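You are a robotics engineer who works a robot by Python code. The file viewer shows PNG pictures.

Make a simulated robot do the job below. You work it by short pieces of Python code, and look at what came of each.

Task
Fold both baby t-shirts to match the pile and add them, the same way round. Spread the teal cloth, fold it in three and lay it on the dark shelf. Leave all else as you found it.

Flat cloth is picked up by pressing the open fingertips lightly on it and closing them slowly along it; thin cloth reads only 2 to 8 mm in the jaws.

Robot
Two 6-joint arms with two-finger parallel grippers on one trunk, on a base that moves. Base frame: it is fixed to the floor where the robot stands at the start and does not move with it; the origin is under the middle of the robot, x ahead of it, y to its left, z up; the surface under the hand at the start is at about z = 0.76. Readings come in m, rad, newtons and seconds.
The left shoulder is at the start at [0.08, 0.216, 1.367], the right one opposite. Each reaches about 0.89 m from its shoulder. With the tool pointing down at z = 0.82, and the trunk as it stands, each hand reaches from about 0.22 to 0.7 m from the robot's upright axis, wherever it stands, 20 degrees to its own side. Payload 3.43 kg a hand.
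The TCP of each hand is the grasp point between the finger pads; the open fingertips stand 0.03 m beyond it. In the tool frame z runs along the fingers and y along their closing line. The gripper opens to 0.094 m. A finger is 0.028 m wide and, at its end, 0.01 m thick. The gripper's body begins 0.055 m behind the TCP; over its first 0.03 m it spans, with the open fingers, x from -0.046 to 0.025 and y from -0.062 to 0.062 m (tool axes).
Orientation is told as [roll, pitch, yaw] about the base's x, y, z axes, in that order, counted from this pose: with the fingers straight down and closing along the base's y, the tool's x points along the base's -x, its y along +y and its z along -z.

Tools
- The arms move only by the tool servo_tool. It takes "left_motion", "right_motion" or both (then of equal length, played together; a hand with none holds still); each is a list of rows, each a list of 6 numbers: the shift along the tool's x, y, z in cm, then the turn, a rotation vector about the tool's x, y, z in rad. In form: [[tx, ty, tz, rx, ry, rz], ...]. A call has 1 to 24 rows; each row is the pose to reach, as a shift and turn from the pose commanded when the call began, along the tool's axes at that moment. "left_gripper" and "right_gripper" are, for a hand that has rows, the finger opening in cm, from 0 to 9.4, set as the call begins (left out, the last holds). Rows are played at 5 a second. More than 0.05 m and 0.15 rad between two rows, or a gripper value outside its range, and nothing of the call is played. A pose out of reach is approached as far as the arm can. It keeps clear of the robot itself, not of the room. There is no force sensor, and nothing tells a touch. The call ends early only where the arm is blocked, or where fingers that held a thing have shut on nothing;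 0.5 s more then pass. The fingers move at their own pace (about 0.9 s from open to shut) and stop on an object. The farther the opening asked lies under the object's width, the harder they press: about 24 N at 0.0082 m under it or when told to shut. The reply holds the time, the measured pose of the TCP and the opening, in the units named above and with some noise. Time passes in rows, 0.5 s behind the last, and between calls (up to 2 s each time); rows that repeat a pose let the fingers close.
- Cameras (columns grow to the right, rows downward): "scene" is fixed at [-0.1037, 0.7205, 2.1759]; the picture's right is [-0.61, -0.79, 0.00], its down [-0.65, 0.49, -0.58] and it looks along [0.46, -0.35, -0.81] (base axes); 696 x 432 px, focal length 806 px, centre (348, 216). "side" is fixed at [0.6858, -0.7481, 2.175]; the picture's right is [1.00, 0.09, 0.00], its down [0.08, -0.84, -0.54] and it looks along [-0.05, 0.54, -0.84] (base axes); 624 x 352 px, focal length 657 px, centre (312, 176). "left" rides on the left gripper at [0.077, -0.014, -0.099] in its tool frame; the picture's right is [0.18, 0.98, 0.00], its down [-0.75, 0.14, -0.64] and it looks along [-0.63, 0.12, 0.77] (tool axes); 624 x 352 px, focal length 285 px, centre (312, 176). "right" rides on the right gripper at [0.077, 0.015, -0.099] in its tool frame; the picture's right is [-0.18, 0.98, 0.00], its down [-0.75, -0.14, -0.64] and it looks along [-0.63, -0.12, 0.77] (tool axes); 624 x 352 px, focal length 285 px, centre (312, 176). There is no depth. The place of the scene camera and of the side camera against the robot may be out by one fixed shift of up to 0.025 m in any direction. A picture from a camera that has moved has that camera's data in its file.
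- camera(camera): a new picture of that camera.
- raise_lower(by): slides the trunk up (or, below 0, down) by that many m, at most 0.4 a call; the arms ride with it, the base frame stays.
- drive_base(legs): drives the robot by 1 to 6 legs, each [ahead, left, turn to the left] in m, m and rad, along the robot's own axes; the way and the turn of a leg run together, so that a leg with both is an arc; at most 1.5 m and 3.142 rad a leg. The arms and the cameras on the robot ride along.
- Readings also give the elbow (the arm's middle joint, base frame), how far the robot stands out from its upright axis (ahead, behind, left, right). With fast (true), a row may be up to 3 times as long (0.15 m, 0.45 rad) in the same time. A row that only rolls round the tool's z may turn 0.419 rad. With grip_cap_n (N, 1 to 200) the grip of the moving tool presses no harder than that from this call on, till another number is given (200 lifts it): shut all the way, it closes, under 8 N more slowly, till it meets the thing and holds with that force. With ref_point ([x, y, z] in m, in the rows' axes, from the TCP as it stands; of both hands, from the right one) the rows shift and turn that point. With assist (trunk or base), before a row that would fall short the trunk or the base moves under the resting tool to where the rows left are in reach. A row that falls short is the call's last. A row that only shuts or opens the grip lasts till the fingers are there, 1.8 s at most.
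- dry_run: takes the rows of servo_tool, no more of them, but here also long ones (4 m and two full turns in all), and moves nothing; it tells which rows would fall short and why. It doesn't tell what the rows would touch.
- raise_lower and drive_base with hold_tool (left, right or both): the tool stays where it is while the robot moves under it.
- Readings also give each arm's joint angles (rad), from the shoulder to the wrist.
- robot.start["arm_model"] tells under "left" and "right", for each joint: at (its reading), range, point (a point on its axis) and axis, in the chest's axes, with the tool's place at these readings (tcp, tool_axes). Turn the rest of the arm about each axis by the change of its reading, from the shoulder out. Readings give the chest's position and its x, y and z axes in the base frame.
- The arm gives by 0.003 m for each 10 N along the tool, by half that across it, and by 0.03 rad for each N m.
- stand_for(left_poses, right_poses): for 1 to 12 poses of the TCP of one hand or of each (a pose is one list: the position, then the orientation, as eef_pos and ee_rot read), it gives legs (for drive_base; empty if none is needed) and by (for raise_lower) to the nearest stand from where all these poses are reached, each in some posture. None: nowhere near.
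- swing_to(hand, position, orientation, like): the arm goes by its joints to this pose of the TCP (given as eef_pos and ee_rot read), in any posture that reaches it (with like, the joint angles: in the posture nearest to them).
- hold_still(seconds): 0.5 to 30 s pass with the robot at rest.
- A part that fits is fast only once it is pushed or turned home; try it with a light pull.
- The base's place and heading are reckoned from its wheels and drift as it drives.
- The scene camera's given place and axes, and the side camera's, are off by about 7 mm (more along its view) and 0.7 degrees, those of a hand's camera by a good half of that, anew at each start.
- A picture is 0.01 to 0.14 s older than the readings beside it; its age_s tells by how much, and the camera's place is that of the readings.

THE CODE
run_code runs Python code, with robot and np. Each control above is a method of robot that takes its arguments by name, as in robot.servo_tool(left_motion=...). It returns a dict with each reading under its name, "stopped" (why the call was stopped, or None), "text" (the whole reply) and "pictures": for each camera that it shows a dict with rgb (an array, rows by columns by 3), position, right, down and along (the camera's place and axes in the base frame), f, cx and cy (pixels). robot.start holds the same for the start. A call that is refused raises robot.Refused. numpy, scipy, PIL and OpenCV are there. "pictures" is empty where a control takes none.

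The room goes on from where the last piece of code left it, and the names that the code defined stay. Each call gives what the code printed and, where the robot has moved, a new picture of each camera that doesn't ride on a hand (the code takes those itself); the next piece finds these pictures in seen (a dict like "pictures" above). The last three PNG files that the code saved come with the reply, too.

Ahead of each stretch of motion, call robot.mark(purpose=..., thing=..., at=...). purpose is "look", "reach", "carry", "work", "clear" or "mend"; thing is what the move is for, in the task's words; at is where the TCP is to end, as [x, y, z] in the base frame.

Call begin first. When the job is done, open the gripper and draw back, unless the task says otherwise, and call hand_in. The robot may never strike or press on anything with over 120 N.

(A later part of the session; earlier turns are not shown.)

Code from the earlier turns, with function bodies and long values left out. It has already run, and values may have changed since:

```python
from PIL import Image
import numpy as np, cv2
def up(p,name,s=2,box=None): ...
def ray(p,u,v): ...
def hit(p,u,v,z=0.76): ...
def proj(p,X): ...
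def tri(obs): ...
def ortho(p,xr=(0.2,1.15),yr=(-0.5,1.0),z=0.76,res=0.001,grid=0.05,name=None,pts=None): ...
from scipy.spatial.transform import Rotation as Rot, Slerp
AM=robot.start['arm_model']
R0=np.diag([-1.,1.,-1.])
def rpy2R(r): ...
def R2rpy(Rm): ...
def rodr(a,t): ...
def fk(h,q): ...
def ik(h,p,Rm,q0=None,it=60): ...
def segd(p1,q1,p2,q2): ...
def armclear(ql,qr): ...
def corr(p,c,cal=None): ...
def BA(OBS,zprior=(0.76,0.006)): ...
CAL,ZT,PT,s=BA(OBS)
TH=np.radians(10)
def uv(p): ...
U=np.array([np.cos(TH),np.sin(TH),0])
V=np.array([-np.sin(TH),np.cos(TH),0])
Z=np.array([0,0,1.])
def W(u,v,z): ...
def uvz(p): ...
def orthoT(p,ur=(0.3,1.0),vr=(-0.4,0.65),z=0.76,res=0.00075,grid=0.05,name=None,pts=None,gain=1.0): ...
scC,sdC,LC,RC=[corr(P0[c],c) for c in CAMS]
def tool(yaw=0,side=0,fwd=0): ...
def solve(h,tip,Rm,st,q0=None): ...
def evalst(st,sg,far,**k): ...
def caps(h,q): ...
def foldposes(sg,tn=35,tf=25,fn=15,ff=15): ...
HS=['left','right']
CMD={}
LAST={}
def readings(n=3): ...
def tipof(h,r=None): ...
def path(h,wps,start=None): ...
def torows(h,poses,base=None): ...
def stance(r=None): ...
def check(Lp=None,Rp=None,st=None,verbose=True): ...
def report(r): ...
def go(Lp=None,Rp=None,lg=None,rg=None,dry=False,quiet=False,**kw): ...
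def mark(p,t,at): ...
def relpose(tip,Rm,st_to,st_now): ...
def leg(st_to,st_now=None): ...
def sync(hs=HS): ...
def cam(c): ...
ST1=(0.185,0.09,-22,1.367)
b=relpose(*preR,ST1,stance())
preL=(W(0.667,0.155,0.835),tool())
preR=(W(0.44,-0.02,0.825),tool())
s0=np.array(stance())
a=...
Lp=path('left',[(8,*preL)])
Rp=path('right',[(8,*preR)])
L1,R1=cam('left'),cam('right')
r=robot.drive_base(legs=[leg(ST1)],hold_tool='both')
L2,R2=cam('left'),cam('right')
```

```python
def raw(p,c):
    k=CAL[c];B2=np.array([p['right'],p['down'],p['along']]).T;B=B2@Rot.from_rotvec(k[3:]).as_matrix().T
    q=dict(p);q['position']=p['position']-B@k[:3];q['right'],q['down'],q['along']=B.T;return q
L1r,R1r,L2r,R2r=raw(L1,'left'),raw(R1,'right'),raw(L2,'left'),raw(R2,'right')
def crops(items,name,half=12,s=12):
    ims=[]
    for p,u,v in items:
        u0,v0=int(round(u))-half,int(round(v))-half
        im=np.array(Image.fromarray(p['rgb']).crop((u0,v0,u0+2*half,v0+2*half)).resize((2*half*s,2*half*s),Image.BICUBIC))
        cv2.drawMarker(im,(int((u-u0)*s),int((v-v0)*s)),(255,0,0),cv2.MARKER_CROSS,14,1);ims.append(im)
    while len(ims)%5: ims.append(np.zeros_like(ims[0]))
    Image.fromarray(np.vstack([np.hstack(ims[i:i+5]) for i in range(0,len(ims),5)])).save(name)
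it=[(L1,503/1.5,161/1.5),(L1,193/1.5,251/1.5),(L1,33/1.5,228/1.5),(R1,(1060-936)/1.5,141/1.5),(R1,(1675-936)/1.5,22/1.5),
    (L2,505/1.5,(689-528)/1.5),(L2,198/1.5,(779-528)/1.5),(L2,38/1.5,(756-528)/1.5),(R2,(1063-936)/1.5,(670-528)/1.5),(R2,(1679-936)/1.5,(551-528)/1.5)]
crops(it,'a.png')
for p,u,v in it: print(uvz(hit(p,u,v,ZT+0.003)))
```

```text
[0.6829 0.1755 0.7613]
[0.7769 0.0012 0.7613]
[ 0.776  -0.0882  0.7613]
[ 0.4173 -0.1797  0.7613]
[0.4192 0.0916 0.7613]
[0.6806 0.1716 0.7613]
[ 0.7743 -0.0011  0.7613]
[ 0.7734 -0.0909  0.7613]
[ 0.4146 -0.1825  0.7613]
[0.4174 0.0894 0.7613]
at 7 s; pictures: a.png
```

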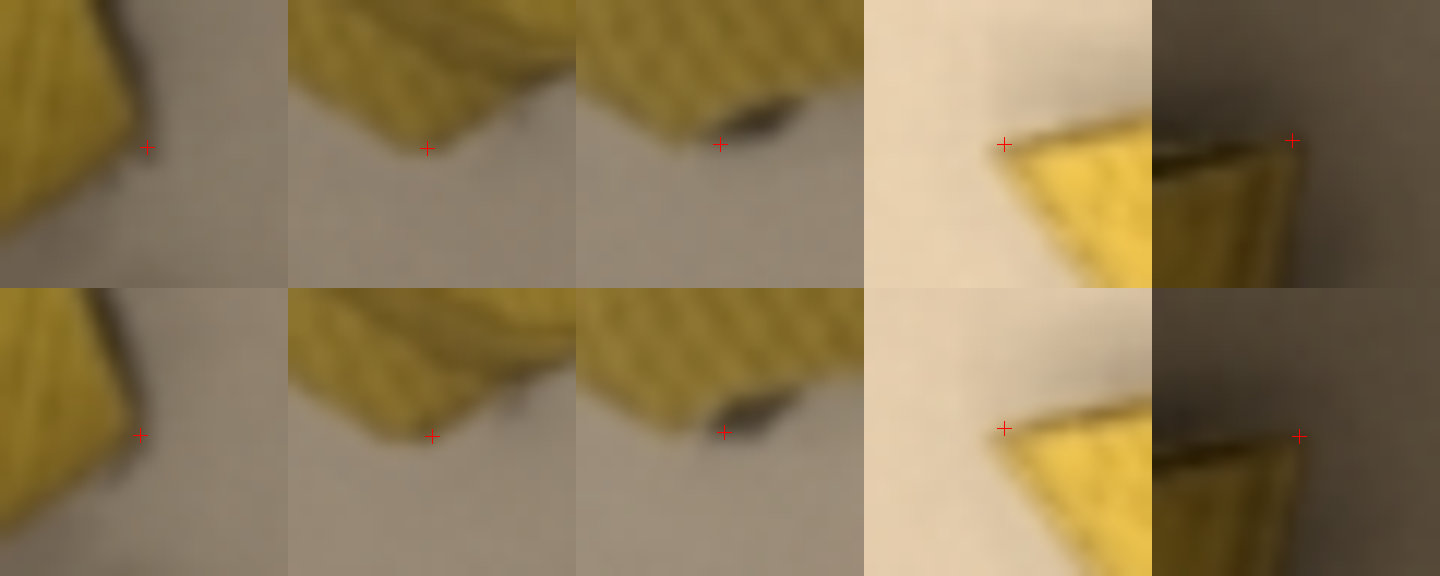

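```python
ODO=[np.zeros(3),0.0]   # true = Rz(a)*reported + d
def fixr(r):
    d,a=ODO;Ra=Rot.from_euler('z',a).as_matrix();o=dict(r)
    for h in HS:
        o[h+'_eef_pos']=Ra@np.array(r[h+'_eef_pos'])+d;o[h+'_ee_rot']=R2rpy(Ra@rpy2R(r[h+'_ee_rot']))
    o['chest position']=Ra@np.array(r['chest position'])+d
    ax=Ra@np.array(r['chest axes'][0]);o['robot x, y, heading']=[*o['chest position'][:2],np.arctan2(ax[1],ax[0])]
    return o
RAW={}
def upd(r):
    RAW.clear();RAW.update({k:v for k,v in r.items() if k!='pictures'});LAST.update(fixr(RAW))
def cam(c):
    p=corr(robot.camera(camera=c)['pictures'][c],c)
    if c in HS:
        d,a=ODO;Ra=Rot.from_euler('z',a).as_matrix()
        p['position']=Ra@p['position']+d
        for k in ['right','down','along']:p[k]=Ra@p[k]
    return p
def report(r):
    upd(r)
    for h in HS:
        t,Rm=tipof(h,LAST);print(h,'tip',uvz(t),'err mm',((t-tipof(h)[0])@np.array([U,V,Z]).T*1000).round(1),'gap',r[h+'_finger_gap'])
    print('t',r['t'],'stopped',r['stopped'],'stance',np.round(stance(),3))
def go(Lp=None,Rp=None,lg=None,rg=None,dry=False,quiet=False,**kw):
    n=len(Lp or Rp);assert not(Lp and Rp) or len(Lp)==len(Rp)
    nch=int(np.ceil(n/24));sz=int(np.ceil(n/nch))
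    for s0 in range(0,n,sz):
        a=dict(kw)
        for h,ps,g in (('left',Lp,lg),('right',Rp,rg)):
            if ps:
                a[h+'_motion']=torows(h,ps[s0:s0+sz])
                if g is not None and s0==0 and not dry:a[h+'_gripper']=g
        if dry:
            r=robot.dry_run(**{k:v for k,v in a.items() if k.endswith('motion')});print(r['text'][:700]);continue
        r=robot.servo_tool(**a)
        for h,ps in (('left',Lp),('right',Rp)):
            if ps: t,Rm=ps[s0:s0+sz][-1];CMD[h]=(t-0.03*Rm[:,2],Rm)
        if r['stopped']:
            print('STOPPED',r['text']);break
    if not dry:
        if quiet: upd(r)
        else: report(r)
    return r
def hands(name='a.png',s=1.5,rot=True):
    a,b=cam('left'),cam('right')
    im=np.hstack([a['rgb'][::-1,::-1],b['rgb'][::-1,::-1]]) if rot else np.hstack([a['rgb'],b['rgb']])
    up(np.ascontiguousarray(im),name,s);return a,b
ODO[0]=W(0.0024,0.0028,0);upd(r);sync()
gl=(W(0.664,0.155,0.758),tool());gr=(W(0.44,0.081,0.758),tool())
Lp=path('left',[(5,gl[0]+0.015*Z,gl[1]),(8,*gl)]);Rp=path('right',[(5,gr[0]+0.015*Z,gr[1]),(8,*gr)])
check(Lp,Rp)
mark('reach','yellow baby t-shirt, left sleeve and hem',gl[0]+0.03*Z)
r=go(Lp,Rp)
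L3,R3=hands()
```

```text
ik bad [] | arm clear 4 (np.float64(0.052), 'fore0', 'wrist') | shelf 0.051 | end q [ 0.07 -0.04  0.    1.7  -0.   -1.65  0.31] [-1.08 -0.04  0.    1.69  0.   -1.65  0.7 ]
left tip [0.6642 0.155  0.7836] err mm [ 0.2 -0.  25.6] gap 0.0418
right tip [0.4402 0.0642 0.7861] err mm [  0.2 -16.8  28.1] gap 0.0403
t 8.3 stopped None stance [  0.184   0.09  -22.058   1.367]
at 8 s; pictures: scene, side, a.png
```

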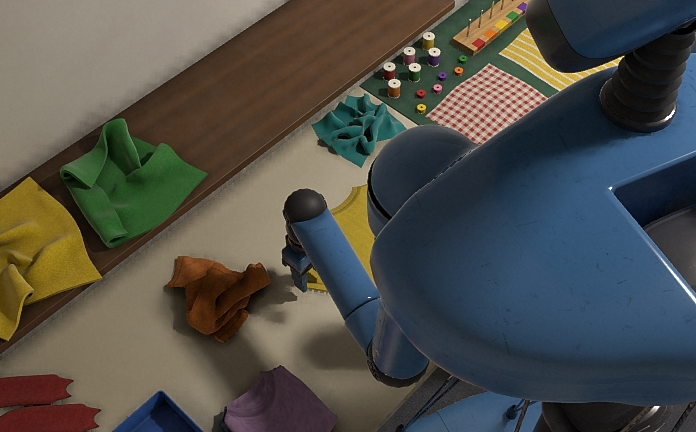

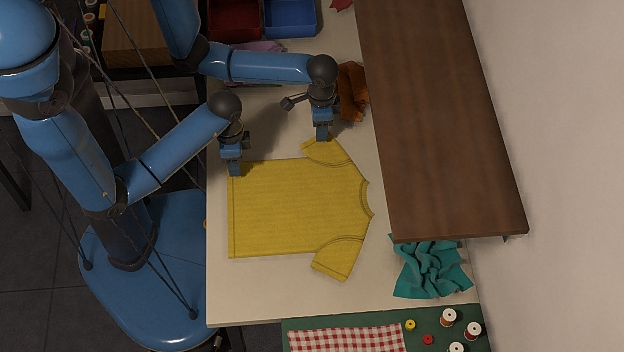

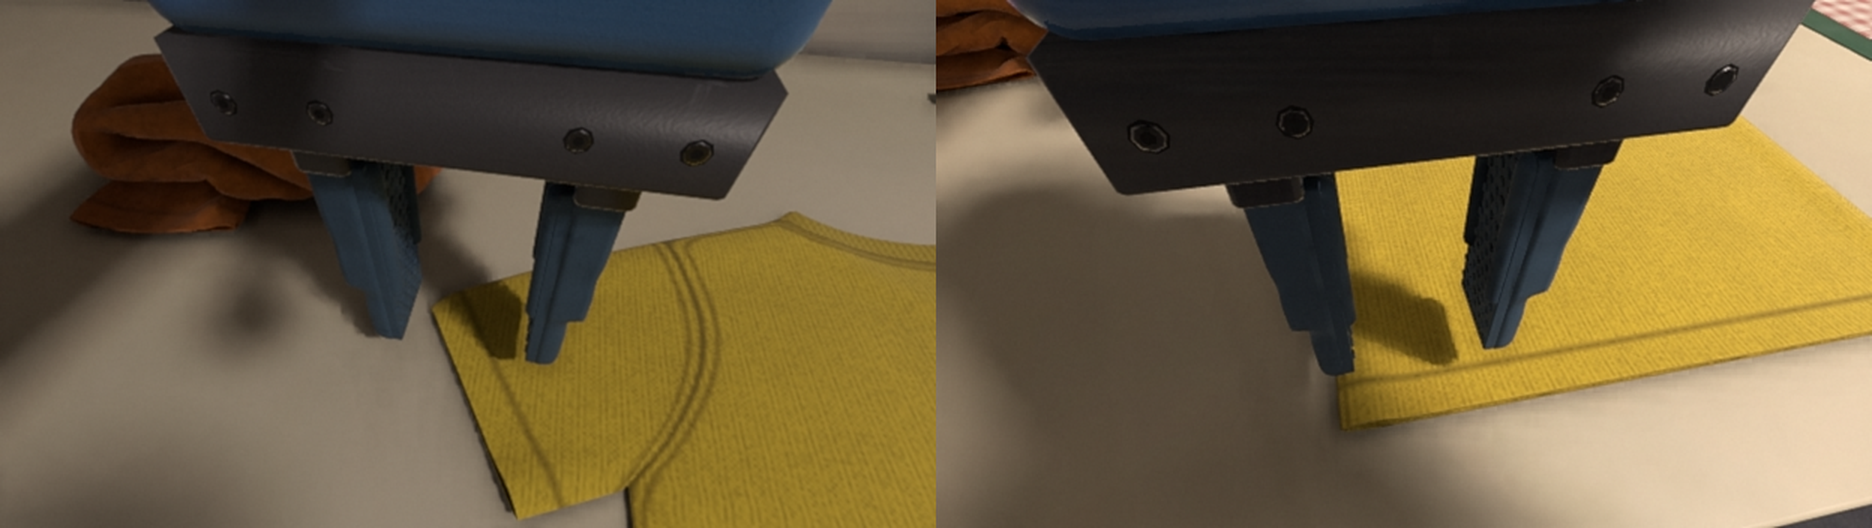

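```python
print(r['text']);print(r.keys())
sync()
for dv in [0.064,0.07,0.075,0.081]:
    go([gl],[(W(0.44,dv,0.758),tool())],dry=True)
```

```text
t: 8.3
left_eef_pos: [0.6253, 0.2648, 0.8136]
left_ee_rot: [0.0, 0.0, 0.173]
left_finger_gap: 0.0418
left_joint angles: [0.073, -0.042, 0.0, 1.775, 0.0, -1.735, 0.309]
left_elbow: [0.309, 0.308, 1.004]
right_eef_pos: [0.4205, 0.1366, 0.8161]
right_ee_rot: [-0.002, 0.0, 0.166]
right_finger_gap: 0.0403
right_joint angles: [-1.047, -0.063, 0.0, 1.806, -0.002, -1.744, 0.668]
right_elbow: [0.206, -0.1, 1.003]
right hand out of reach, approached as far as the arm can: row 4 (row 4: the arm would meet the robot's body; short by 0.007 m and 0.0 rad)
left joints allow a turn about the tool's z of: [3.316, -2.618]
right joints allow a turn about the tool's z of: [2.269, -3.665]
trunk travel left (down, up): [-0.699, 0.141]
robot x, y, heading: [0.1622, 0.1195, -0.207]
stands out: [0.47, 0.4, 0.38, 0.37]
chest position: [0.1639, 0.1173, 1.3672]
chest axes: [[0.9779, -0.2089, -0.0002], [0.2089, 0.9779, -0.0002], [0.0002, 0.0001, 1.0]]
dict_keys(['stopped', 'text', 't', 'left_eef_pos', 'left_ee_rot', 'left_finger_gap', 'left_joint angles', 'left_elbow', 'right_eef_pos', 'right_ee_rot', 'right_finger_gap', 'right_joint angles', 'right_elbow', 'right hand out of reach, approached as far as the arm can', "left joints allow a turn about the tool's z of", "right joints allow a turn about the tool's z of", 'trunk travel left (down, up)', 'robot x, y, heading', 'stands out', 'chest position', 'chest axes', 'pictures'])
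every row is in reach
right hand would fall short: row 1 (row 1: the arm would meet the robot's body; short by 0.026 m and 0.0 rad; no clear posture reaches the last pose from here; it does with the base 0.0 m ahead and 0.1 to the left; it does with the tool turned by [-0.052, 0.262, 0.0] rad about the base axes; with assist the robot looks for a place from which the rows are in reach)
right hand would fall short: row 1 (row 1: the arm would meet the robot's body; short by 0.029 m and 0.0 rad; no clear posture reaches the last pose from here; it does with the base 0.0 m ahead and 0.1 to the left; it does with the tool turned by [-0.052, 0.262, 0.0] rad about the base axes; with assist the robot looks for a place from which the rows are in reach)
right hand would fall short: row 1 (row 1: the arm would meet the robot's body; short by 0.033 m and 0.017 rad; no clear posture reaches the last pose from here; it does with the base 0.0 m ahead and 0.1 to the left; it does with the tool turned by [0.157, 0.209, 0.0] rad about the base axes; with assist the robot looks for a place from which the rows are in reach)
at 8 s; pictures: scene, side
```

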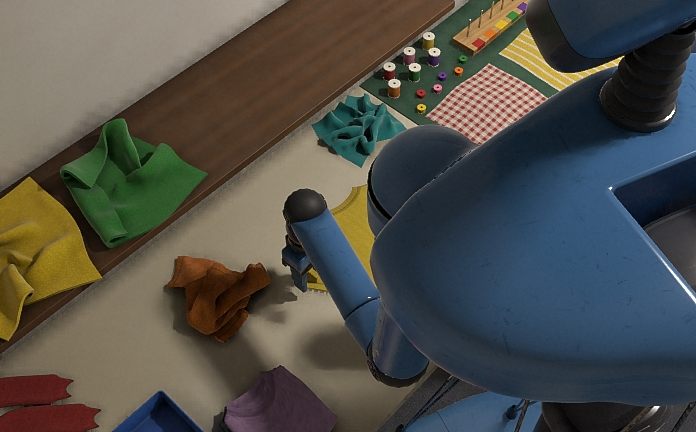

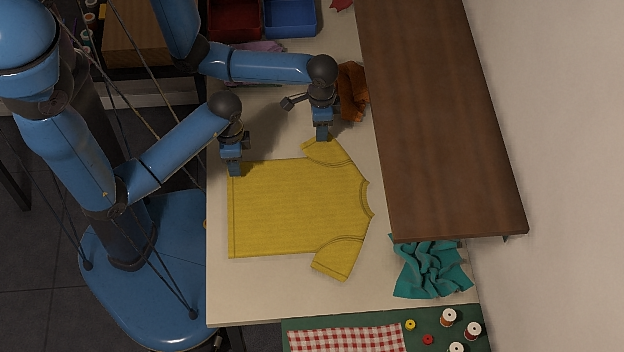

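```python
def dr(Lp=None,Rp=None):
    a={}
    if Lp:a['left_motion']=torows('left',Lp)
    if Rp:a['right_motion']=torows('right',Rp)
    return robot.dry_run(**a)['text']
t=(W(0.44,0.081,0.758),tool())
print('left away',dr([(W(0.6,0.35,0.85),tool())]*2,[tipof('right'),t])[:130])
print('yaw',dr(None,[(t[0],tool(-80))])[:130])
print('yaw',dr(None,[(t[0],tool(80))])[:130])
for u in [0.42,0.44,0.46,0.48,0.5]:
    row=[]
    for v in [0.03,0.05,0.07,0.081,0.1]:
        p=(W(u,v,0.758),tool());ok='every' in dr(None,[p])
        q,e=solve('right',*p,stance());row.append('%s j1=%.2f j2=%.2f c=%.3f'%('OK' if ok else '--',q[0],q[1],armclear(LAST['left_joint angles'],q)[0]))
    print(u,row)
```

```text
left away right hand would fall short: row 2 (row 2: the arm would meet the robot's body; short by 0.033 m and 0.017 rad; no clear posture r
yaw right hand would fall short: row 1 (row 1: the arm would meet the robot's body; short by 0.031 m and 1.344 rad; no clear posture r
yaw right hand would fall short: row 1 (row 1: the arm would meet the robot's body; short by 0.031 m and 1.344 rad; no clear posture r
0.42 ['OK j1=-1.00 j2=-0.17 c=0.106', 'OK j1=-1.05 j2=-0.13 c=0.086', '-- j1=-1.10 j2=-0.10 c=0.067', '-- j1=-1.12 j2=-0.08 c=0.056', '-- j1=-1.16 j2=-0.04 c=0.038']
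0.44 ['OK j1=-0.96 j2=-0.12 c=0.100', 'OK j1=-1.01 j2=-0.09 c=0.083', '-- j1=-1.06 j2=-0.06 c=0.063', '-- j1=-1.08 j2=-0.04 c=0.052', '-- j1=-1.12 j2=-0.00 c=0.033']
0.46 ['OK j1=-0.93 j2=-0.07 c=0.084', 'OK j1=-0.98 j2=-0.04 c=0.074', 'OK j1=-1.02 j2=-0.01 c=0.061', '-- j1=-1.05 j2=0.01 c=0.050', '-- j1=-1.09 j2=0.04 c=0.031']
0.48 ['OK j1=-0.90 j2=-0.03 c=0.068', 'OK j1=-0.95 j2=0.00 c=0.058', 'OK j1=-0.99 j2=0.03 c=0.050', '-- j1=-1.02 j2=0.05 c=0.045', '-- j1=-1.05 j2=0.08 c=0.027']
0.5 ['OK j1=-0.87 j2=0.02 c=0.054', 'OK j1=-0.92 j2=0.05 c=0.042', 'OK j1=-0.96 j2=0.08 c=0.033', '-- j1=-0.99 j2=0.10 c=0.030', '-- j1=-1.02 j2=0.13 c=0.021']
at 8 s; pictures: scene, side
```

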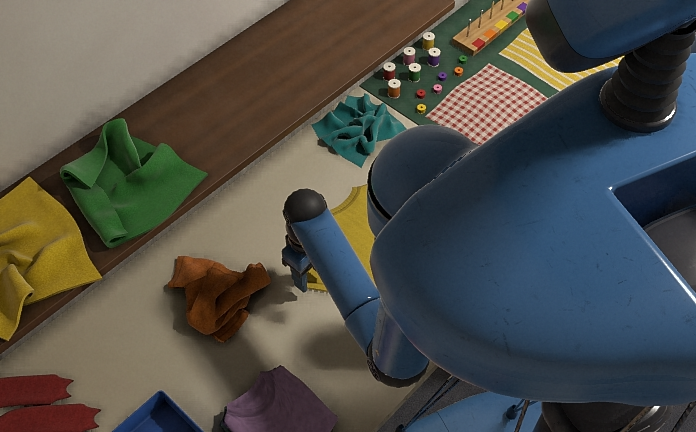

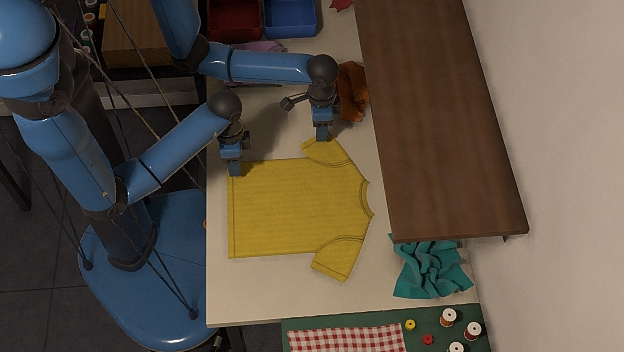

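```python
def chest2w(p,Rm,st=None):
    st=st or stance();c=W(st[0],st[1],st[3]);Rc=Rot.from_euler('z',TH+np.radians(st[2])).as_matrix()
    Rw=Rc@Rm;return c+Rc@p+0.03*Rw[:,2],Rw
away=chest2w(np.array([0.15,0.7,-0.45]),Rot.from_euler('z',1.0).as_matrix()@R0)
LIM=[]
for j2,j4 in [(-0.3,2.0),(0,1.7),(0.2,1.5),(0.4,1.3),(0.6,1.1),(0.9,0.9),(1.2,0.6)]:
    lo,hi=-0.4,-1.5
    for k in range(6):
        m=(lo+hi)/2;q=[m,j2,0,j4,0,-(j2+j4),0.4]
        p=chest2w(*fk('right',q)[:2])
        tx=dr([away,away],[tipof('right'),p])
        if 'every' in tx: lo=m
        else: hi=m;why=tx[:110]
    LIM.append((j2,lo));print(j2,round(lo,2),why)
```

```text
-0.3 -1.05 right hand would fall short: row 2 (row 2: the arm would meet the robot's body; short by 0.078 m and 0.262 rad
0 -1.04 right hand would fall short: row 2 (row 2: the arm would meet the robot's body; short by 0.022 m and 0.227 rad
0.2 -0.93 right hand would fall short: row 2 (row 2: the arm would meet the robot's body; short by 0.069 m and 0.105 rad
0.4 -0.88 right hand would fall short: row 2 (row 2: the arm would meet the robot's body; short by 0.142 m and 0.087 rad
0.6 -0.83 right hand would fall short: row 2 (row 2: the arm would meet the robot's body; short by 0.214 m and 0.052 rad
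0.9 -0.8 right hand would fall short: row 2 (row 2: the arm would meet the robot's body; short by 0.324 m and 0.035 rad
1.2 -0.4 right hand would fall short: row 2 (row 2: joint 5 at its end (1 is at the shoulder); short by 0.313 m and 0.2
at 8 s; pictures: scene, side
```

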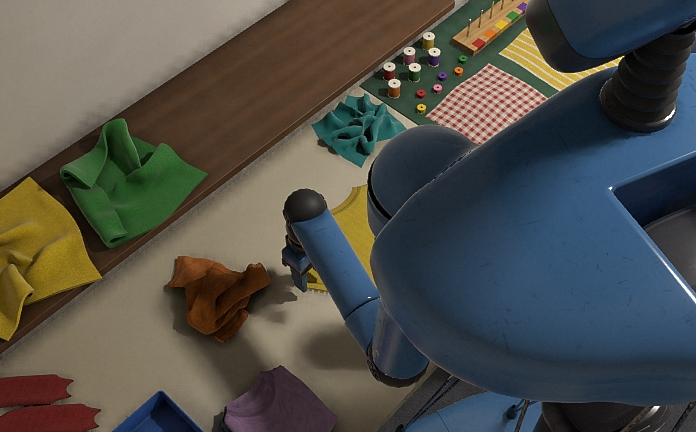

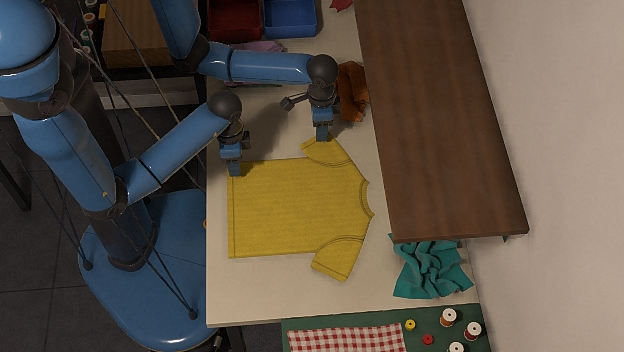

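```python
def j1m(q): return q[0]+np.interp(q[1],[-0.3,0,0.2,0.4,0.6,0.9,1.3],[1.05,1.04,0.93,0.88,0.83,0.8,0.78])
_check=check
def check(Lp=None,Rp=None,st=None,verbose=True):
    o=_check(Lp,Rp,st,verbose)
    if verbose: print('   chest margin L %.2f R %.2f'%(min(j1m(x[3]) for x in o),min(j1m(x[4]) for x in o)),'max|j6| %.2f %.2f'%(max(abs(x[3][5]) for x in o),max(abs(x[4][5]) for x in o)),'min elbow %.2f %.2f'%(min(x[3][3] for x in o),min(x[4][3] for x in o)))
    return o
def evalst(st,sg,far,**k):
    near='left' if far=='right' else 'right';cl=9;q={'left':None,'right':None};mj=9
    for hp,sp in foldposes(sg,**k):
        q[near],e1=solve(near,*hp,st,q[near]);q[far],e2=solve(far,*sp,st,q[far])
        if max(e1,e2)>1e-3 or min(q[near][3],q[far][3])<0.4: return -1
        if min(j1m(q[near]),j1m(q[far]))<0.02: return -2
        cl=min(cl,armclear(q['left'],q['right'])[0])
    return cl
res=[]
for ub in [0.16,0.185,0.21]:
  for vb in [0.04,0.065,0.09,0.115]:
    for hd in [-28,-22,-17,-12]:
        r=[max((evalst((ub,vb,hd,zc),sg,'left'),zc) for zc in [1.28,1.32,1.367]) for sg in (1,-1)]
        res.append((min(r[0][0],r[1][0]),(ub,vb,hd),np.round(r,3).tolist()))
res.sort(key=lambda x:-x[0])
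for r_ in res[:12]:print(r_)
```

```text
(-1, (0.16, 0.065, -12), [[0.04, 1.367], [-1.0, 1.367]])
(-1, (0.16, 0.09, -17), [[0.047, 1.367], [-1.0, 1.367]])
(-1, (0.16, 0.09, -12), [[0.049, 1.367], [-1.0, 1.367]])
(-1, (0.16, 0.115, -22), [[0.054, 1.367], [-1.0, 1.367]])
(-1, (0.16, 0.115, -17), [[0.056, 1.367], [-1.0, 1.367]])
(-1, (0.16, 0.115, -12), [[0.039, 1.32], [-1.0, 1.367]])
(-1, (0.185, 0.09, -12), [[0.053, 1.367], [-1.0, 1.367]])
(-1, (0.185, 0.115, -17), [[0.06, 1.367], [-1.0, 1.367]])
(-1, (0.185, 0.115, -12), [[0.061, 1.367], [-1.0, 1.367]])
(-1, (0.21, 0.115, -12), [[-1.0, 1.28], [-1.0, 1.367]])
(-2, (0.16, 0.04, -28), [[-2.0, 1.367], [-2.0, 1.367]])
(-2, (0.16, 0.04, -22), [[-2.0, 1.367], [-1.0, 1.367]])
at 8 s; pictures: none, as the robot has not moved
```

```python
# base outline (robot frame) from the side picture
ol=[hit(sdC,u/5,130+v/5,0.27)[:2] for u,v in [(965,600),(968,700),(935,820),(900,980),(855,1110),(265,1110),(100,970),(58,860),(70,760)]]
print(np.round(ol,3))
def legclear(st):
    out=[]
    for lu,lv in [(0.373,-0.276),(0.41,-0.276),(0.373,-0.31)]:
        d=Rot.from_euler('z',-st[2],degrees=True).apply([lu-st[0],lv-st[1],0])[:2]
        a=np.array([abs(d[0]+0.045)-(0.285-0.12),abs(d[1])-(0.29-0.12)])
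        out.append(np.linalg.norm(np.maximum(a,0))+min(max(a),0)-0.12)
    return min(out)
print(legclear(stance()),legclear((0,0,-10)))
res=[]
for ub in [0.1,0.14,0.185]:
  for vb in [-0.15,-0.1,-0.05,0,0.04]:
    for hd in [-32,-22,-12,0,12]:
      if legclear((ub,vb,hd))<0.025: continue
      for far in HS:
        r_=max((evalst((ub,vb,hd,zc),-1,far),zc) for zc in [1.28,1.32,1.367])
        res.append((r_[0],(ub,vb,hd,r_[1]),far,round(legclear((ub,vb,hd)),3)))
res.sort(key=lambda x:-x[0])
for r_ in res[:12]:print(r_)
```

```text
[[ 0.235  0.14 ]
 [ 0.25   0.072]
 [ 0.244 -0.009]
 [ 0.243 -0.111]
 [ 0.232 -0.191]
 [-0.113 -0.222]
 [-0.237 -0.147]
 [-0.285 -0.082]
 [-0.299 -0.017]]
0.0959935198507759 0.17757395217112704
(np.float64(0.008), (0.1, -0.1, 0, 1.32), 'right', np.float64(0.033))
(np.float64(-0.005), (0.1, -0.05, 0, 1.367), 'right', np.float64(0.043))
(np.float64(-0.021), (0.14, 0, -12, 1.367), 'right', np.float64(0.053))
(np.float64(-0.023), (0.1, 0, -12, 1.32), 'right', np.float64(0.089))
(np.float64(-0.028), (0.1, 0.04, -12, 1.367), 'right', np.float64(0.108))
(-1, (0.1, -0.15, -32, 1.367), 'right', np.float64(0.058))
(-1, (0.1, -0.15, -22, 1.367), 'right', np.float64(0.06))
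(-1, (0.1, -0.15, -12, 1.367), 'right', np.float64(0.053))
(-1, (0.1, -0.15, 0, 1.367), 'left', np.float64(0.033))
(-1, (0.1, -0.15, 0, 1.367), 'right', np.float64(0.033))
(-1, (0.1, -0.1, -32, 1.367), 'right', np.float64(0.085))
(-1, (0.1, -0.1, -22, 1.367), 'right', np.float64(0.079))
at 8 s; pictures: none, as the robot has not moved
```

```python
for st in [(0.185,0.04,-22,1.32),(0.185,0.09,-22,1.3),(0.16,0.02,-25,1.34)]:
    print(st,legclear(st));q={'left':None,'right':None}
    for hp,sp in foldposes(-1):
        q['right'],e1=solve('right',*hp,st,q['right']);q['left'],e2=solve('left',*sp,st,q['left'])
        print(round(e2,3),q['left'].round(2),round(j1m(q['left']),2),round(e1,3),q['right'].round(2),round(j1m(q['right']),2),armclear(q['left'],q['right']))
```

```text
(0.185, 0.04, -22, 1.32) 0.06050905947839086
0.0 [-0.56  0.61  0.    0.91  0.   -1.52  0.94] 0.27 0.0 [-0.47 -0.25  0.    2.04 -0.   -1.79  0.09] 0.58 (np.float64(0.056), 'fore0', 'wrist')
0.0 [-0.51  0.35  0.    1.52 -0.03 -1.7   0.89] 0.38 0.0 [-0.71 -0.3   0.    2.16 -0.19 -1.79  0.27] 0.34 (np.float64(0.062), 'fore0', 'wrist')
0.0 [-0.45  0.15  0.    1.85 -0.05 -1.66  0.85] 0.51 0.0 [-0.97 -0.31  0.    2.17 -0.41 -1.79  0.44] 0.08 (np.float64(0.067), 'fore0', 'body')
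0.0 [-0.29 -0.01  0.    1.95  0.08 -1.53  0.73] 0.75 0.0 [-1.13 -0.22  0.    2.03 -0.54 -1.88  0.54] -0.08 (np.float64(0.06), 'fore0', 'wrist')
0.0 [-0.09 -0.16  0.    1.9   0.26 -1.31  0.52] 0.96 0.0 [-1.25 -0.13  0.    1.81 -0.63 -1.92  0.64] -0.21 (np.float64(0.041), 'fore0', 'wrist')
(0.185, 0.09, -22, 1.3) 0.09546720378086992
0.0 [-0.6   0.8   0.    0.62  0.   -1.43  0.99] 0.2 0.0 [-0.28 -0.24  0.    2.1  -0.   -1.86 -0.11] 0.77 (np.float64(0.068), 'fore0', 'wrist')
0.0 [-0.57  0.47  0.    1.39 -0.04 -1.69  0.95] 0.29 0.0 [-0.51 -0.32  0.    2.24 -0.17 -1.81  0.06] 0.54 (np.float64(0.074), 'fore0', 'wrist')
0.0 [-0.52  0.26  0.    1.76 -0.08 -1.69  0.91] 0.39 0.0 [-0.78 -0.36  0.    2.28 -0.38 -1.76  0.25] 0.27 (np.float64(0.077), 'fore0', 'body')
0.0 [-0.4   0.09  0.    1.9   0.04 -1.57  0.83] 0.6 0.0 [-0.98 -0.3   0.    2.16 -0.54 -1.84  0.38] 0.07 (np.float64(0.078), 'cam', 'body')
0.0 [-0.23 -0.08  0.    1.89  0.19 -1.34  0.67] 0.82 0.0 [-1.13 -0.22  0.    1.96 -0.66 -1.89  0.5 ] -0.09 (np.float64(0.07), 'fore0', 'wrist')
(0.16, 0.02, -25, 1.34) 0.07831022021197037
0.0 [-0.45  0.58  0.    0.91  0.   -1.49  0.88] 0.39 0.0 [-0.57 -0.15  0.    1.89  0.   -1.74  0.14] 0.47 (np.float64(0.045), 'fore0', 'wrist')
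0.0 [-0.39  0.31  0.    1.51 -0.02 -1.65  0.83] 0.51 0.0 [-0.79 -0.19  0.    2.01 -0.19 -1.74  0.3 ] 0.26 (np.float64(0.048), 'fore0', 'wrist')
0.0 [-0.31  0.11  0.    1.83 -0.02 -1.6   0.77] 0.67 0.0 [-1.01 -0.2   0.    2.02 -0.4  -1.74  0.44] 0.04 (np.float64(0.052), 'fore0', 'wrist')
0.0 [-0.14 -0.04  0.    1.91  0.12 -1.48  0.64] 0.9 0.0 [-1.15 -0.11  0.    1.87 -0.53 -1.81  0.54] -0.11 (np.float64(0.039), 'fore0', 'wrist')
0.0 [ 0.07 -0.15  0.    1.83  0.31 -1.28  0.39] 1.12 0.0 [-1.26 -0.02  0.    1.63 -0.63 -1.84  0.64] -0.22 (np.float64(0.017), 'fore0', 'wrist')
at 8 s; pictures: none, as the robot has not moved
```

```python
for st in [(0.18,0.1,-19),(0.175,0.1,-19),(0.175,0.095,-18),(0.17,0.1,-20),(0.185,0.105,-19)]:
    q,e=solve('right',*gr,(*st,1.367))
    print(st,round(j1m(q),3),evalst((*st,1.367),1,'left',fn=8),[evalst((*st,z),-1,'left',tn=26,fn=5) for z in (1.25,1.27,1.29)])
```

```text
(0.18, 0.1, -19) 0.02 -2 [-1, -1, -1]
(0.175, 0.1, -19) 0.029 0.049 [-1, -1, -1]
(0.175, 0.095, -18) 0.027 0.047 [-1, -1, -1]
(0.17, 0.1, -20) 0.027 0.048 [-1, -1, -1]
(0.185, 0.105, -19) 0.022 -2 [-1, -1, -1]
at 8 s; pictures: none, as the robot has not moved
```

```python
def drive(st,hold=None):
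    a=dict(legs=[leg(st)])
    if hold:a['hold_tool']=hold
    r=robot.drive_base(**a);upd(r);sync();report(r);return r
def lift(by,hold=None):
    a=dict(by=float(by))
    if hold:a['hold_tool']=hold
    r=robot.raise_lower(**a);upd(r);sync();report(r);return r
_go=go
def go(Lp=None,Rp=None,lg=None,rg=None,dry=False,quiet=False,**kw):
    n=len(Lp or Rp);assert not(Lp and Rp) or len(Lp)==len(Rp)
    nch=int(np.ceil(n/24));sz=int(np.ceil(n/nch))
    for s0 in range(0,n,sz):
        a=dict(kw)
        for h,ps,g in (('left',Lp,lg),('right',Rp,rg)):
            if ps:
                a[h+'_motion']=torows(h,ps[s0:s0+sz])
                if g is not None and s0==0:a[h+'_gripper']=g
        tx=robot.dry_run(**{k:v for k,v in a.items() if k.endswith('motion')})['text']
        if dry: print(tx[:600]);continue
        if 'every row' not in tx: raise RuntimeError(tx)
        r=robot.servo_tool(**a)
        for h,ps in (('left',Lp),('right',Rp)):
            if ps: t,Rm=ps[s0:s0+sz][-1];CMD[h]=(t-0.03*Rm[:,2],Rm)
        if r['stopped'] or 'out of reach' in r['text']:
            report(r);raise RuntimeError(r['text'])
    if not dry:
        if quiet: upd(r)
        else: report(r)
        return r
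mark('reach','yellow baby t-shirt, left sleeve and hem',gl[0]+0.03*Z)
drive((0.17,0.1,-19),'both')
Lp=path('left',[(2,gl[0]+0.014*Z,gl[1]),(5,*gl)]);Rp=path('right',[(2,gr[0]+0.014*Z,gr[1]),(5,*gr)])
check(Lp,Rp)
r=go(Lp,Rp)
L3,R3=hands()
```

```text
left tip [0.6656 0.1544 0.7835] err mm [0. 0. 0.] gap 0.0418
right tip [0.441  0.0633 0.7857] err mm [0. 0. 0.] gap 0.0403
t 9.5 stopped None stance [  0.171   0.098 -18.974   1.367]
ik bad [] | arm clear 1 (np.float64(0.057), 'fore0', 'wrist') | shelf 0.088 | end q [-0.01  0.03  0.    1.61  0.   -1.65  0.34] [-1.01 -0.05  0.    1.7   0.   -1.65  0.68]
   chest margin L 1.02 R 0.03 max|j6| 1.71 1.72 min elbow 1.61 1.70
left tip [0.6634 0.1557 0.7621] err mm [-0.6  0.7  4.1] gap 0.0415
right tip [0.439  0.0821 0.7617] err mm [-1.   1.1  3.7] gap 0.0405
t 11.0 stopped None stance [  0.169   0.1   -18.963   1.368]
at 11 s; pictures: scene, side, a.png
```

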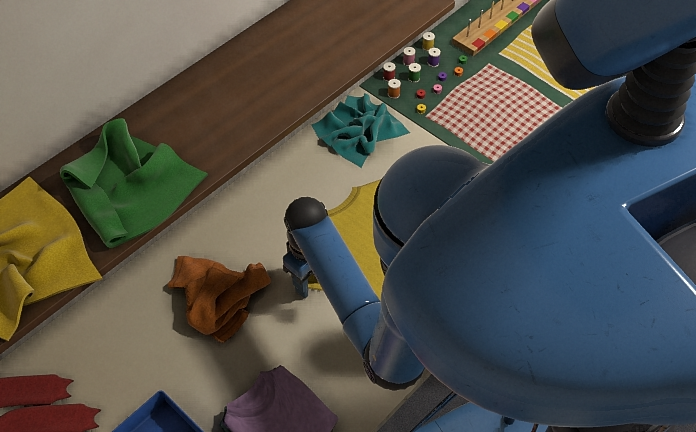

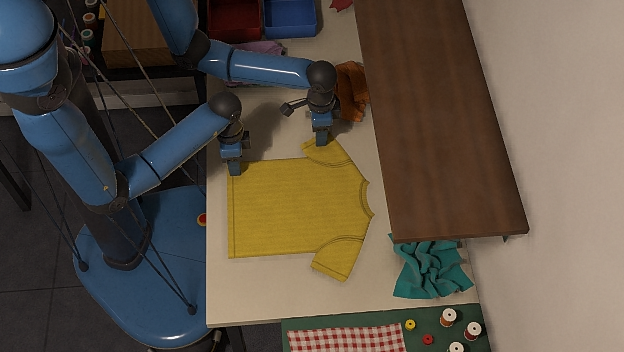

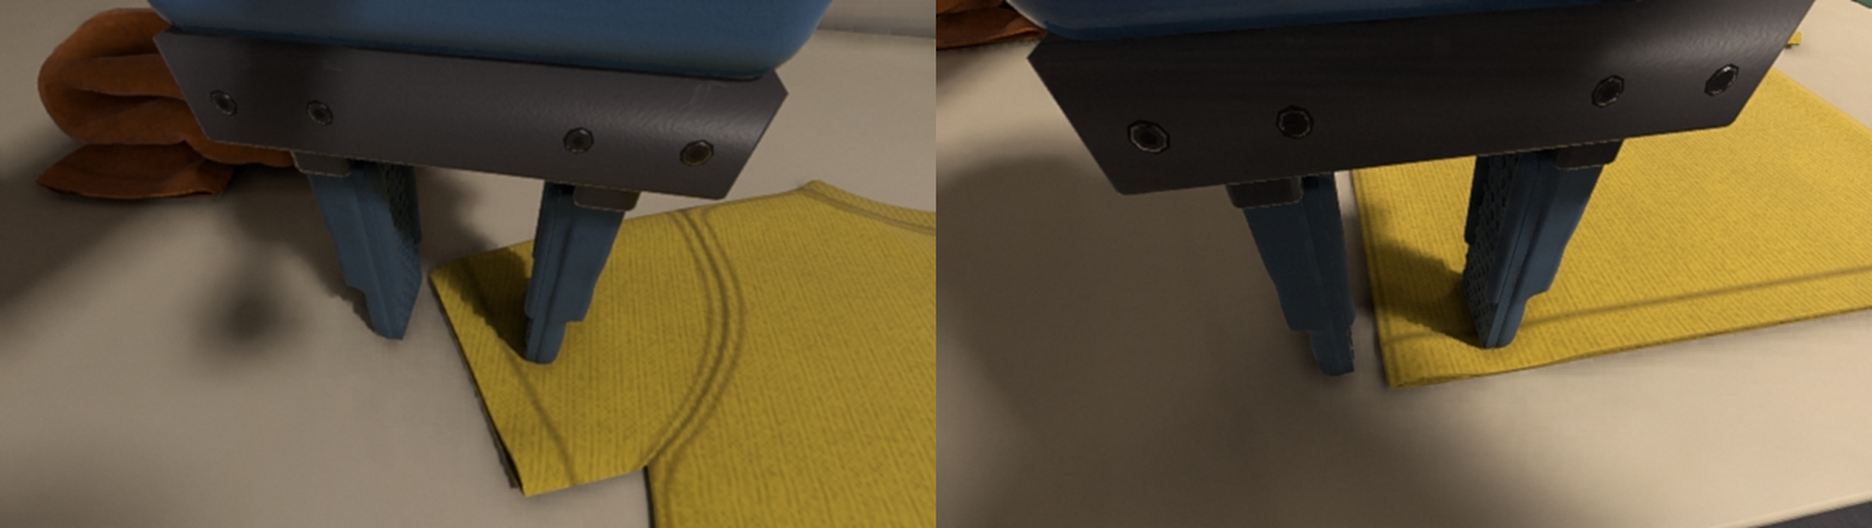

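```python
def shift(h,du=0,dv=0,dz=0,n=2,Rm=None):
    t,R_=tipof(h);Rm=R_ if Rm is None else Rm
    sl=Slerp([0,1],Rot.from_matrix([R_,Rm]))
    return [(t+W(du,dv,dz)*(k+1)/n,sl((k+1)/n).as_matrix()) for k in range(n)]
mark('reach','yellow baby t-shirt, left sleeve and hem',tipof('left')[0]+0.03*Z)
r=go(shift('left',0,-0.009,0.002,1),shift('right',0,-0.009,0.002,1),lg=2.2,rg=2.0)
L3,R3=hands()
```

```text
left tip [0.664  0.1459 0.7623] err mm [-0.  -0.1  2.3] gap 0.0198
right tip [0.4392 0.0725 0.762 ] err mm [-0.8  0.5  2. ] gap 0.018
t 11.9 stopped None stance [  0.169   0.099 -18.981   1.367]
at 12 s; pictures: scene, side, a.png
```

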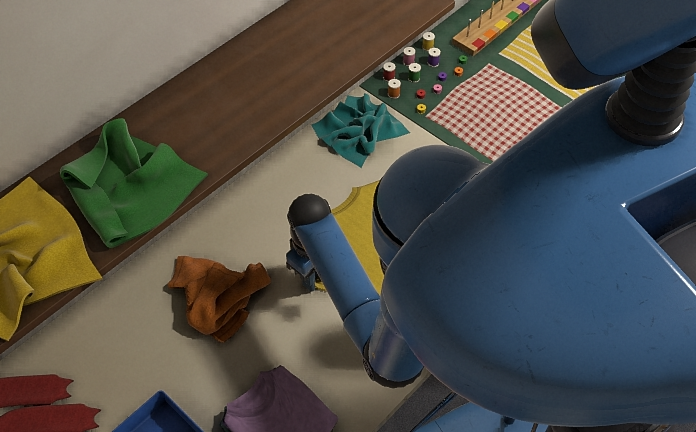

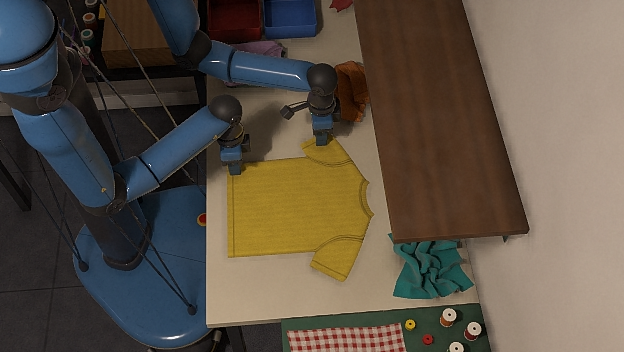

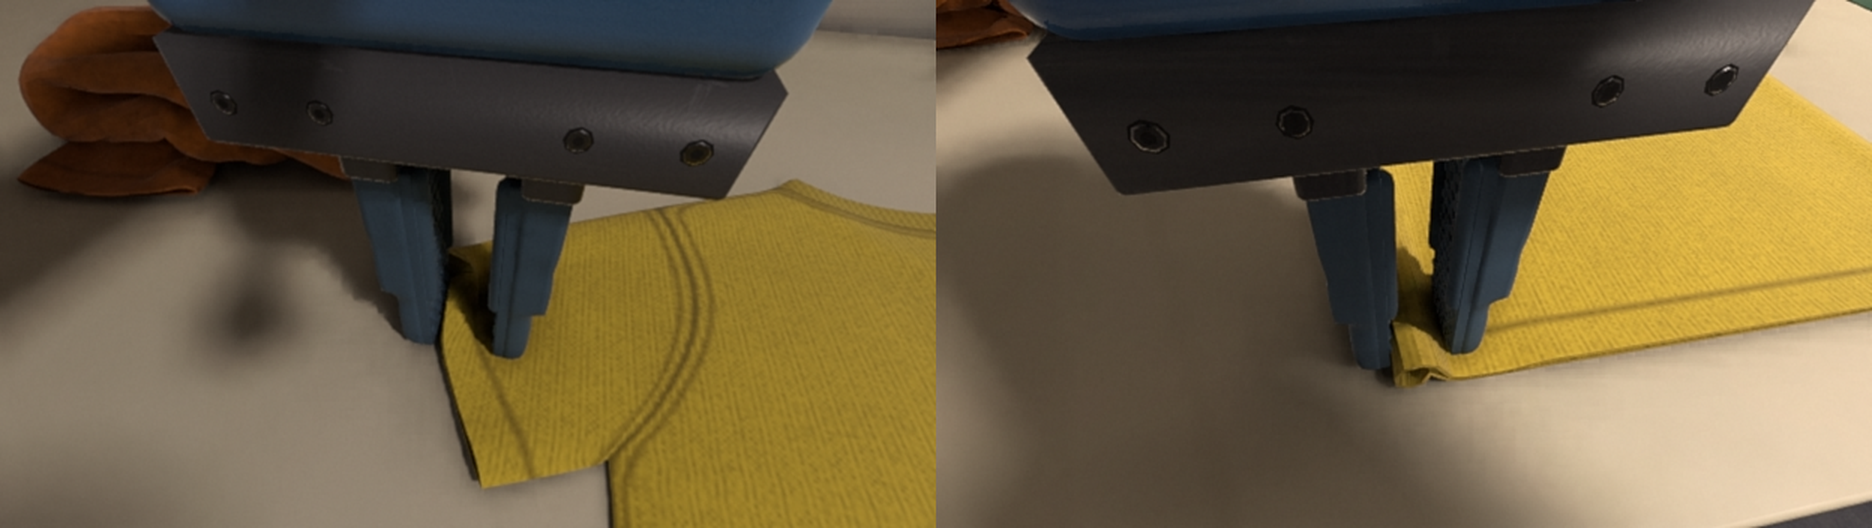

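```python
r=go(shift('left',0,-0.006,0.0005,1),shift('right',0,-0.006,0.0005,1),lg=0,rg=0)
L3,R3=hands()
```

```text
left tip [0.6631 0.1409 0.7625] err mm [-0.9  0.9  2. ] gap 0.0037
right tip [0.4393 0.0672 0.7624] err mm [-0.7  1.2  1.9] gap 0.0037
t 12.7 stopped None stance [  0.17    0.1   -18.952   1.367]
at 13 s; pictures: scene, side, a.png
```

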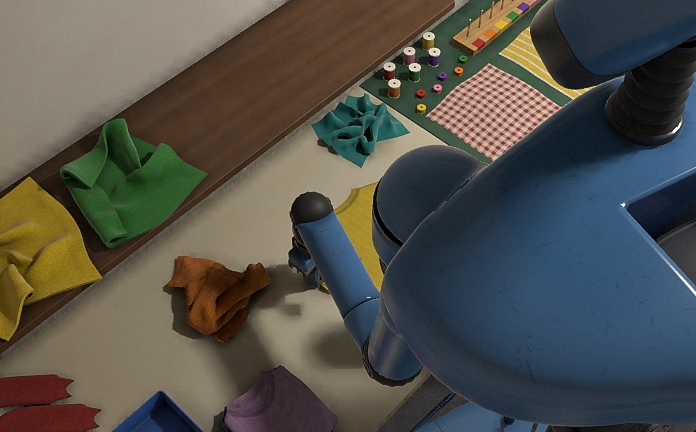

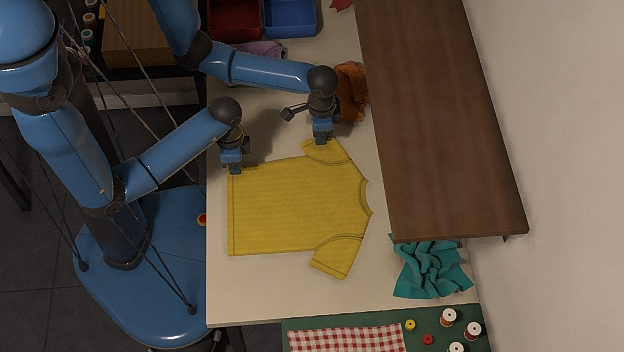

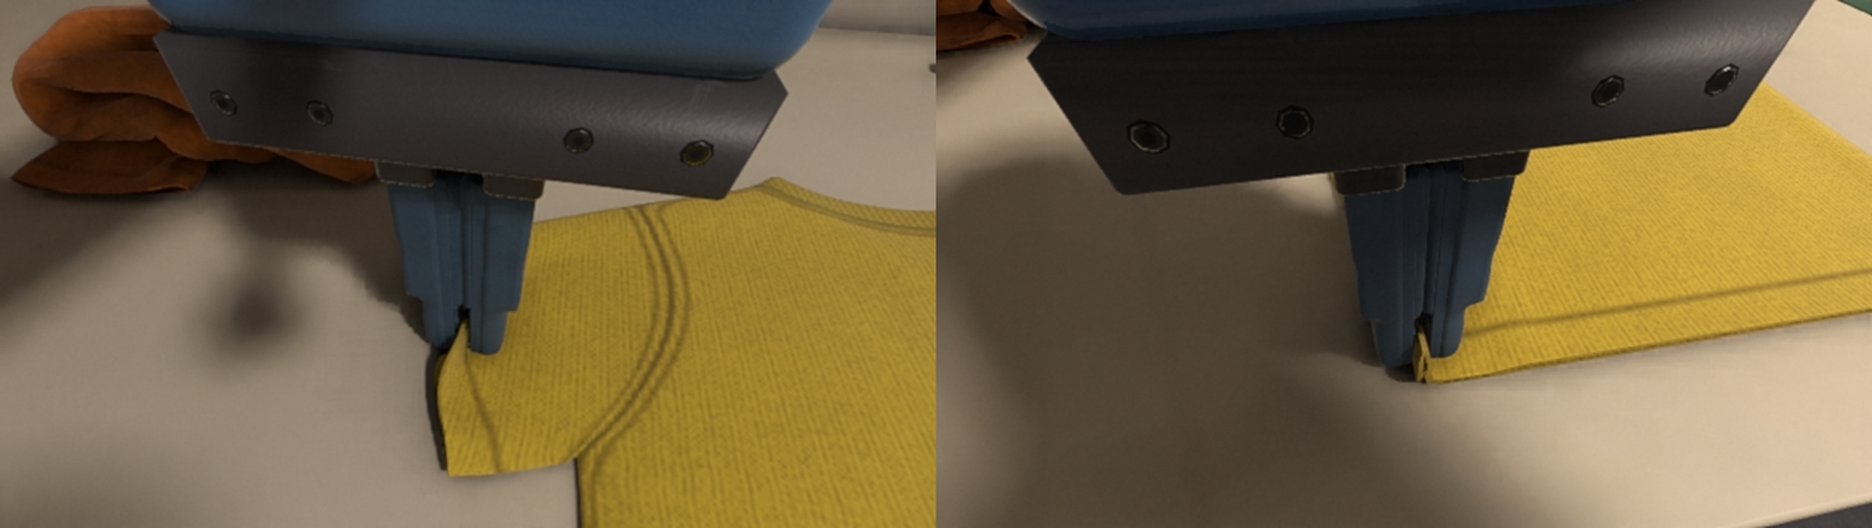

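```python
ZT=0.760
s=cam('side')
kw=dict(ur=(0.36,0.82),vr=(-0.3,0.22),z=ZT+0.002,res=0.00075)
a=orthoT(sdC,gain=1.3,**kw);b=orthoT(s,gain=1.3,**kw)
Image.fromarray(np.hstack([a,b])).save('a.png')
Image.fromarray(np.hstack([orthoT(L3,**kw),orthoT(R3,**kw)])).save('b.png')
```

```text
at 13 s; pictures: a.png, b.png
```

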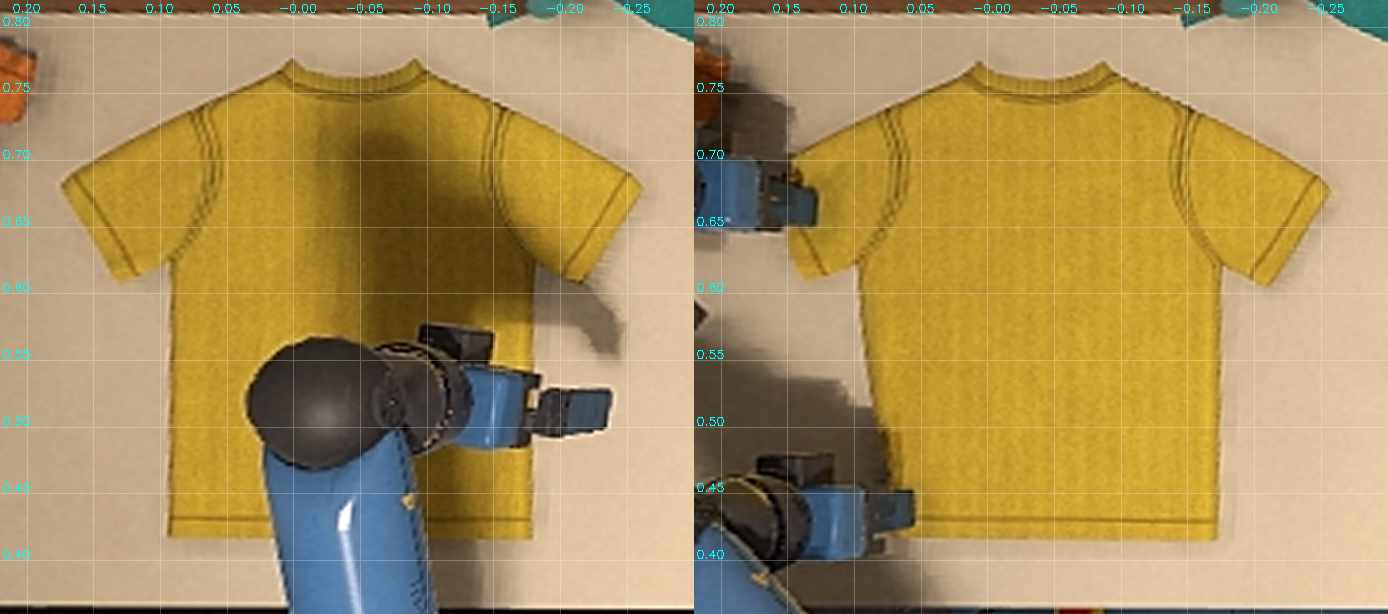

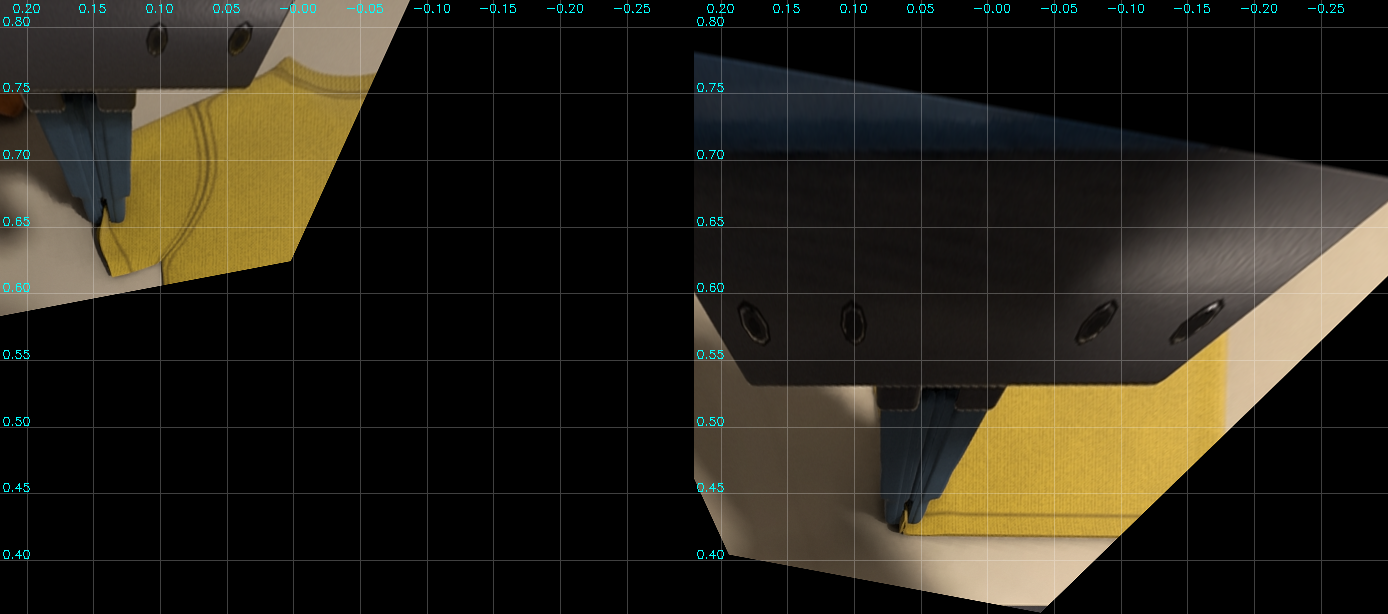

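```python
def ease(a): return 0.5-0.5*np.cos(np.pi*a) if False else a*a*(3-2*a)*0.7+0.3*a
def arc(h,end,hgt,Rend,n,Rmid=None,start=None):
    p0,Ra=start or tipof(h)
    sl=Slerp([0,1],Rot.from_matrix([Ra,Rend])) if Rmid is None else Slerp([0,0.5,1],Rot.from_matrix([Ra,Rmid,Rend]))
    out=[]
    for k in range(1,n+1):
        a=ease(k/n);b=(1-np.cos(np.pi*a))/2
        out.append((p0+(end-p0)*b+Z*hgt*np.sin(np.pi*a),sl(a).as_matrix()))
    return out
n=12
Lp=arc('left',W(0.664,-0.049,0.778),0.066,tool(0,-35,8),n)
Rp=arc('right',W(0.44,0.020,0.777),0.020,tool(0,-45,0),n)
o=check(Lp,Rp)
print([round(np.linalg.norm(a[0]-b[0]),3) for a,b in zip(Lp,Rp)],[x[1][0] for x in o])
go(Lp,Rp,dry=True)
```

```text
ik bad [(11, np.float64(0.002))] | arm clear 6 (np.float64(0.055), 'fore0', 'body') | shelf 0.068 | end q [-0.64  0.85  0.    0.22 -0.45 -1.52  1.05] [-0.27 -0.23  0.    1.72  0.78 -1.56 -0.1 ]
   chest margin L 0.17 R 0.09 max|j6| 1.93 1.65 min elbow 0.22 1.72
[np.float64(0.236), np.float64(0.235), np.float64(0.234), np.float64(0.232), np.float64(0.23), np.float64(0.229), np.float64(0.229), np.float64(0.231), np.float64(0.233), np.float64(0.234), np.float64(0.234), np.float64(0.234)] [np.float64(0.07), np.float64(0.072), np.float64(0.07), np.float64(0.066), np.float64(0.061), np.float64(0.057), np.float64(0.055), np.float64(0.057), np.float64(0.065), np.float64(0.068), np.float64(0.068), np.float64(0.067)]
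every row is in reach
at 13 s; pictures: scene, side
```

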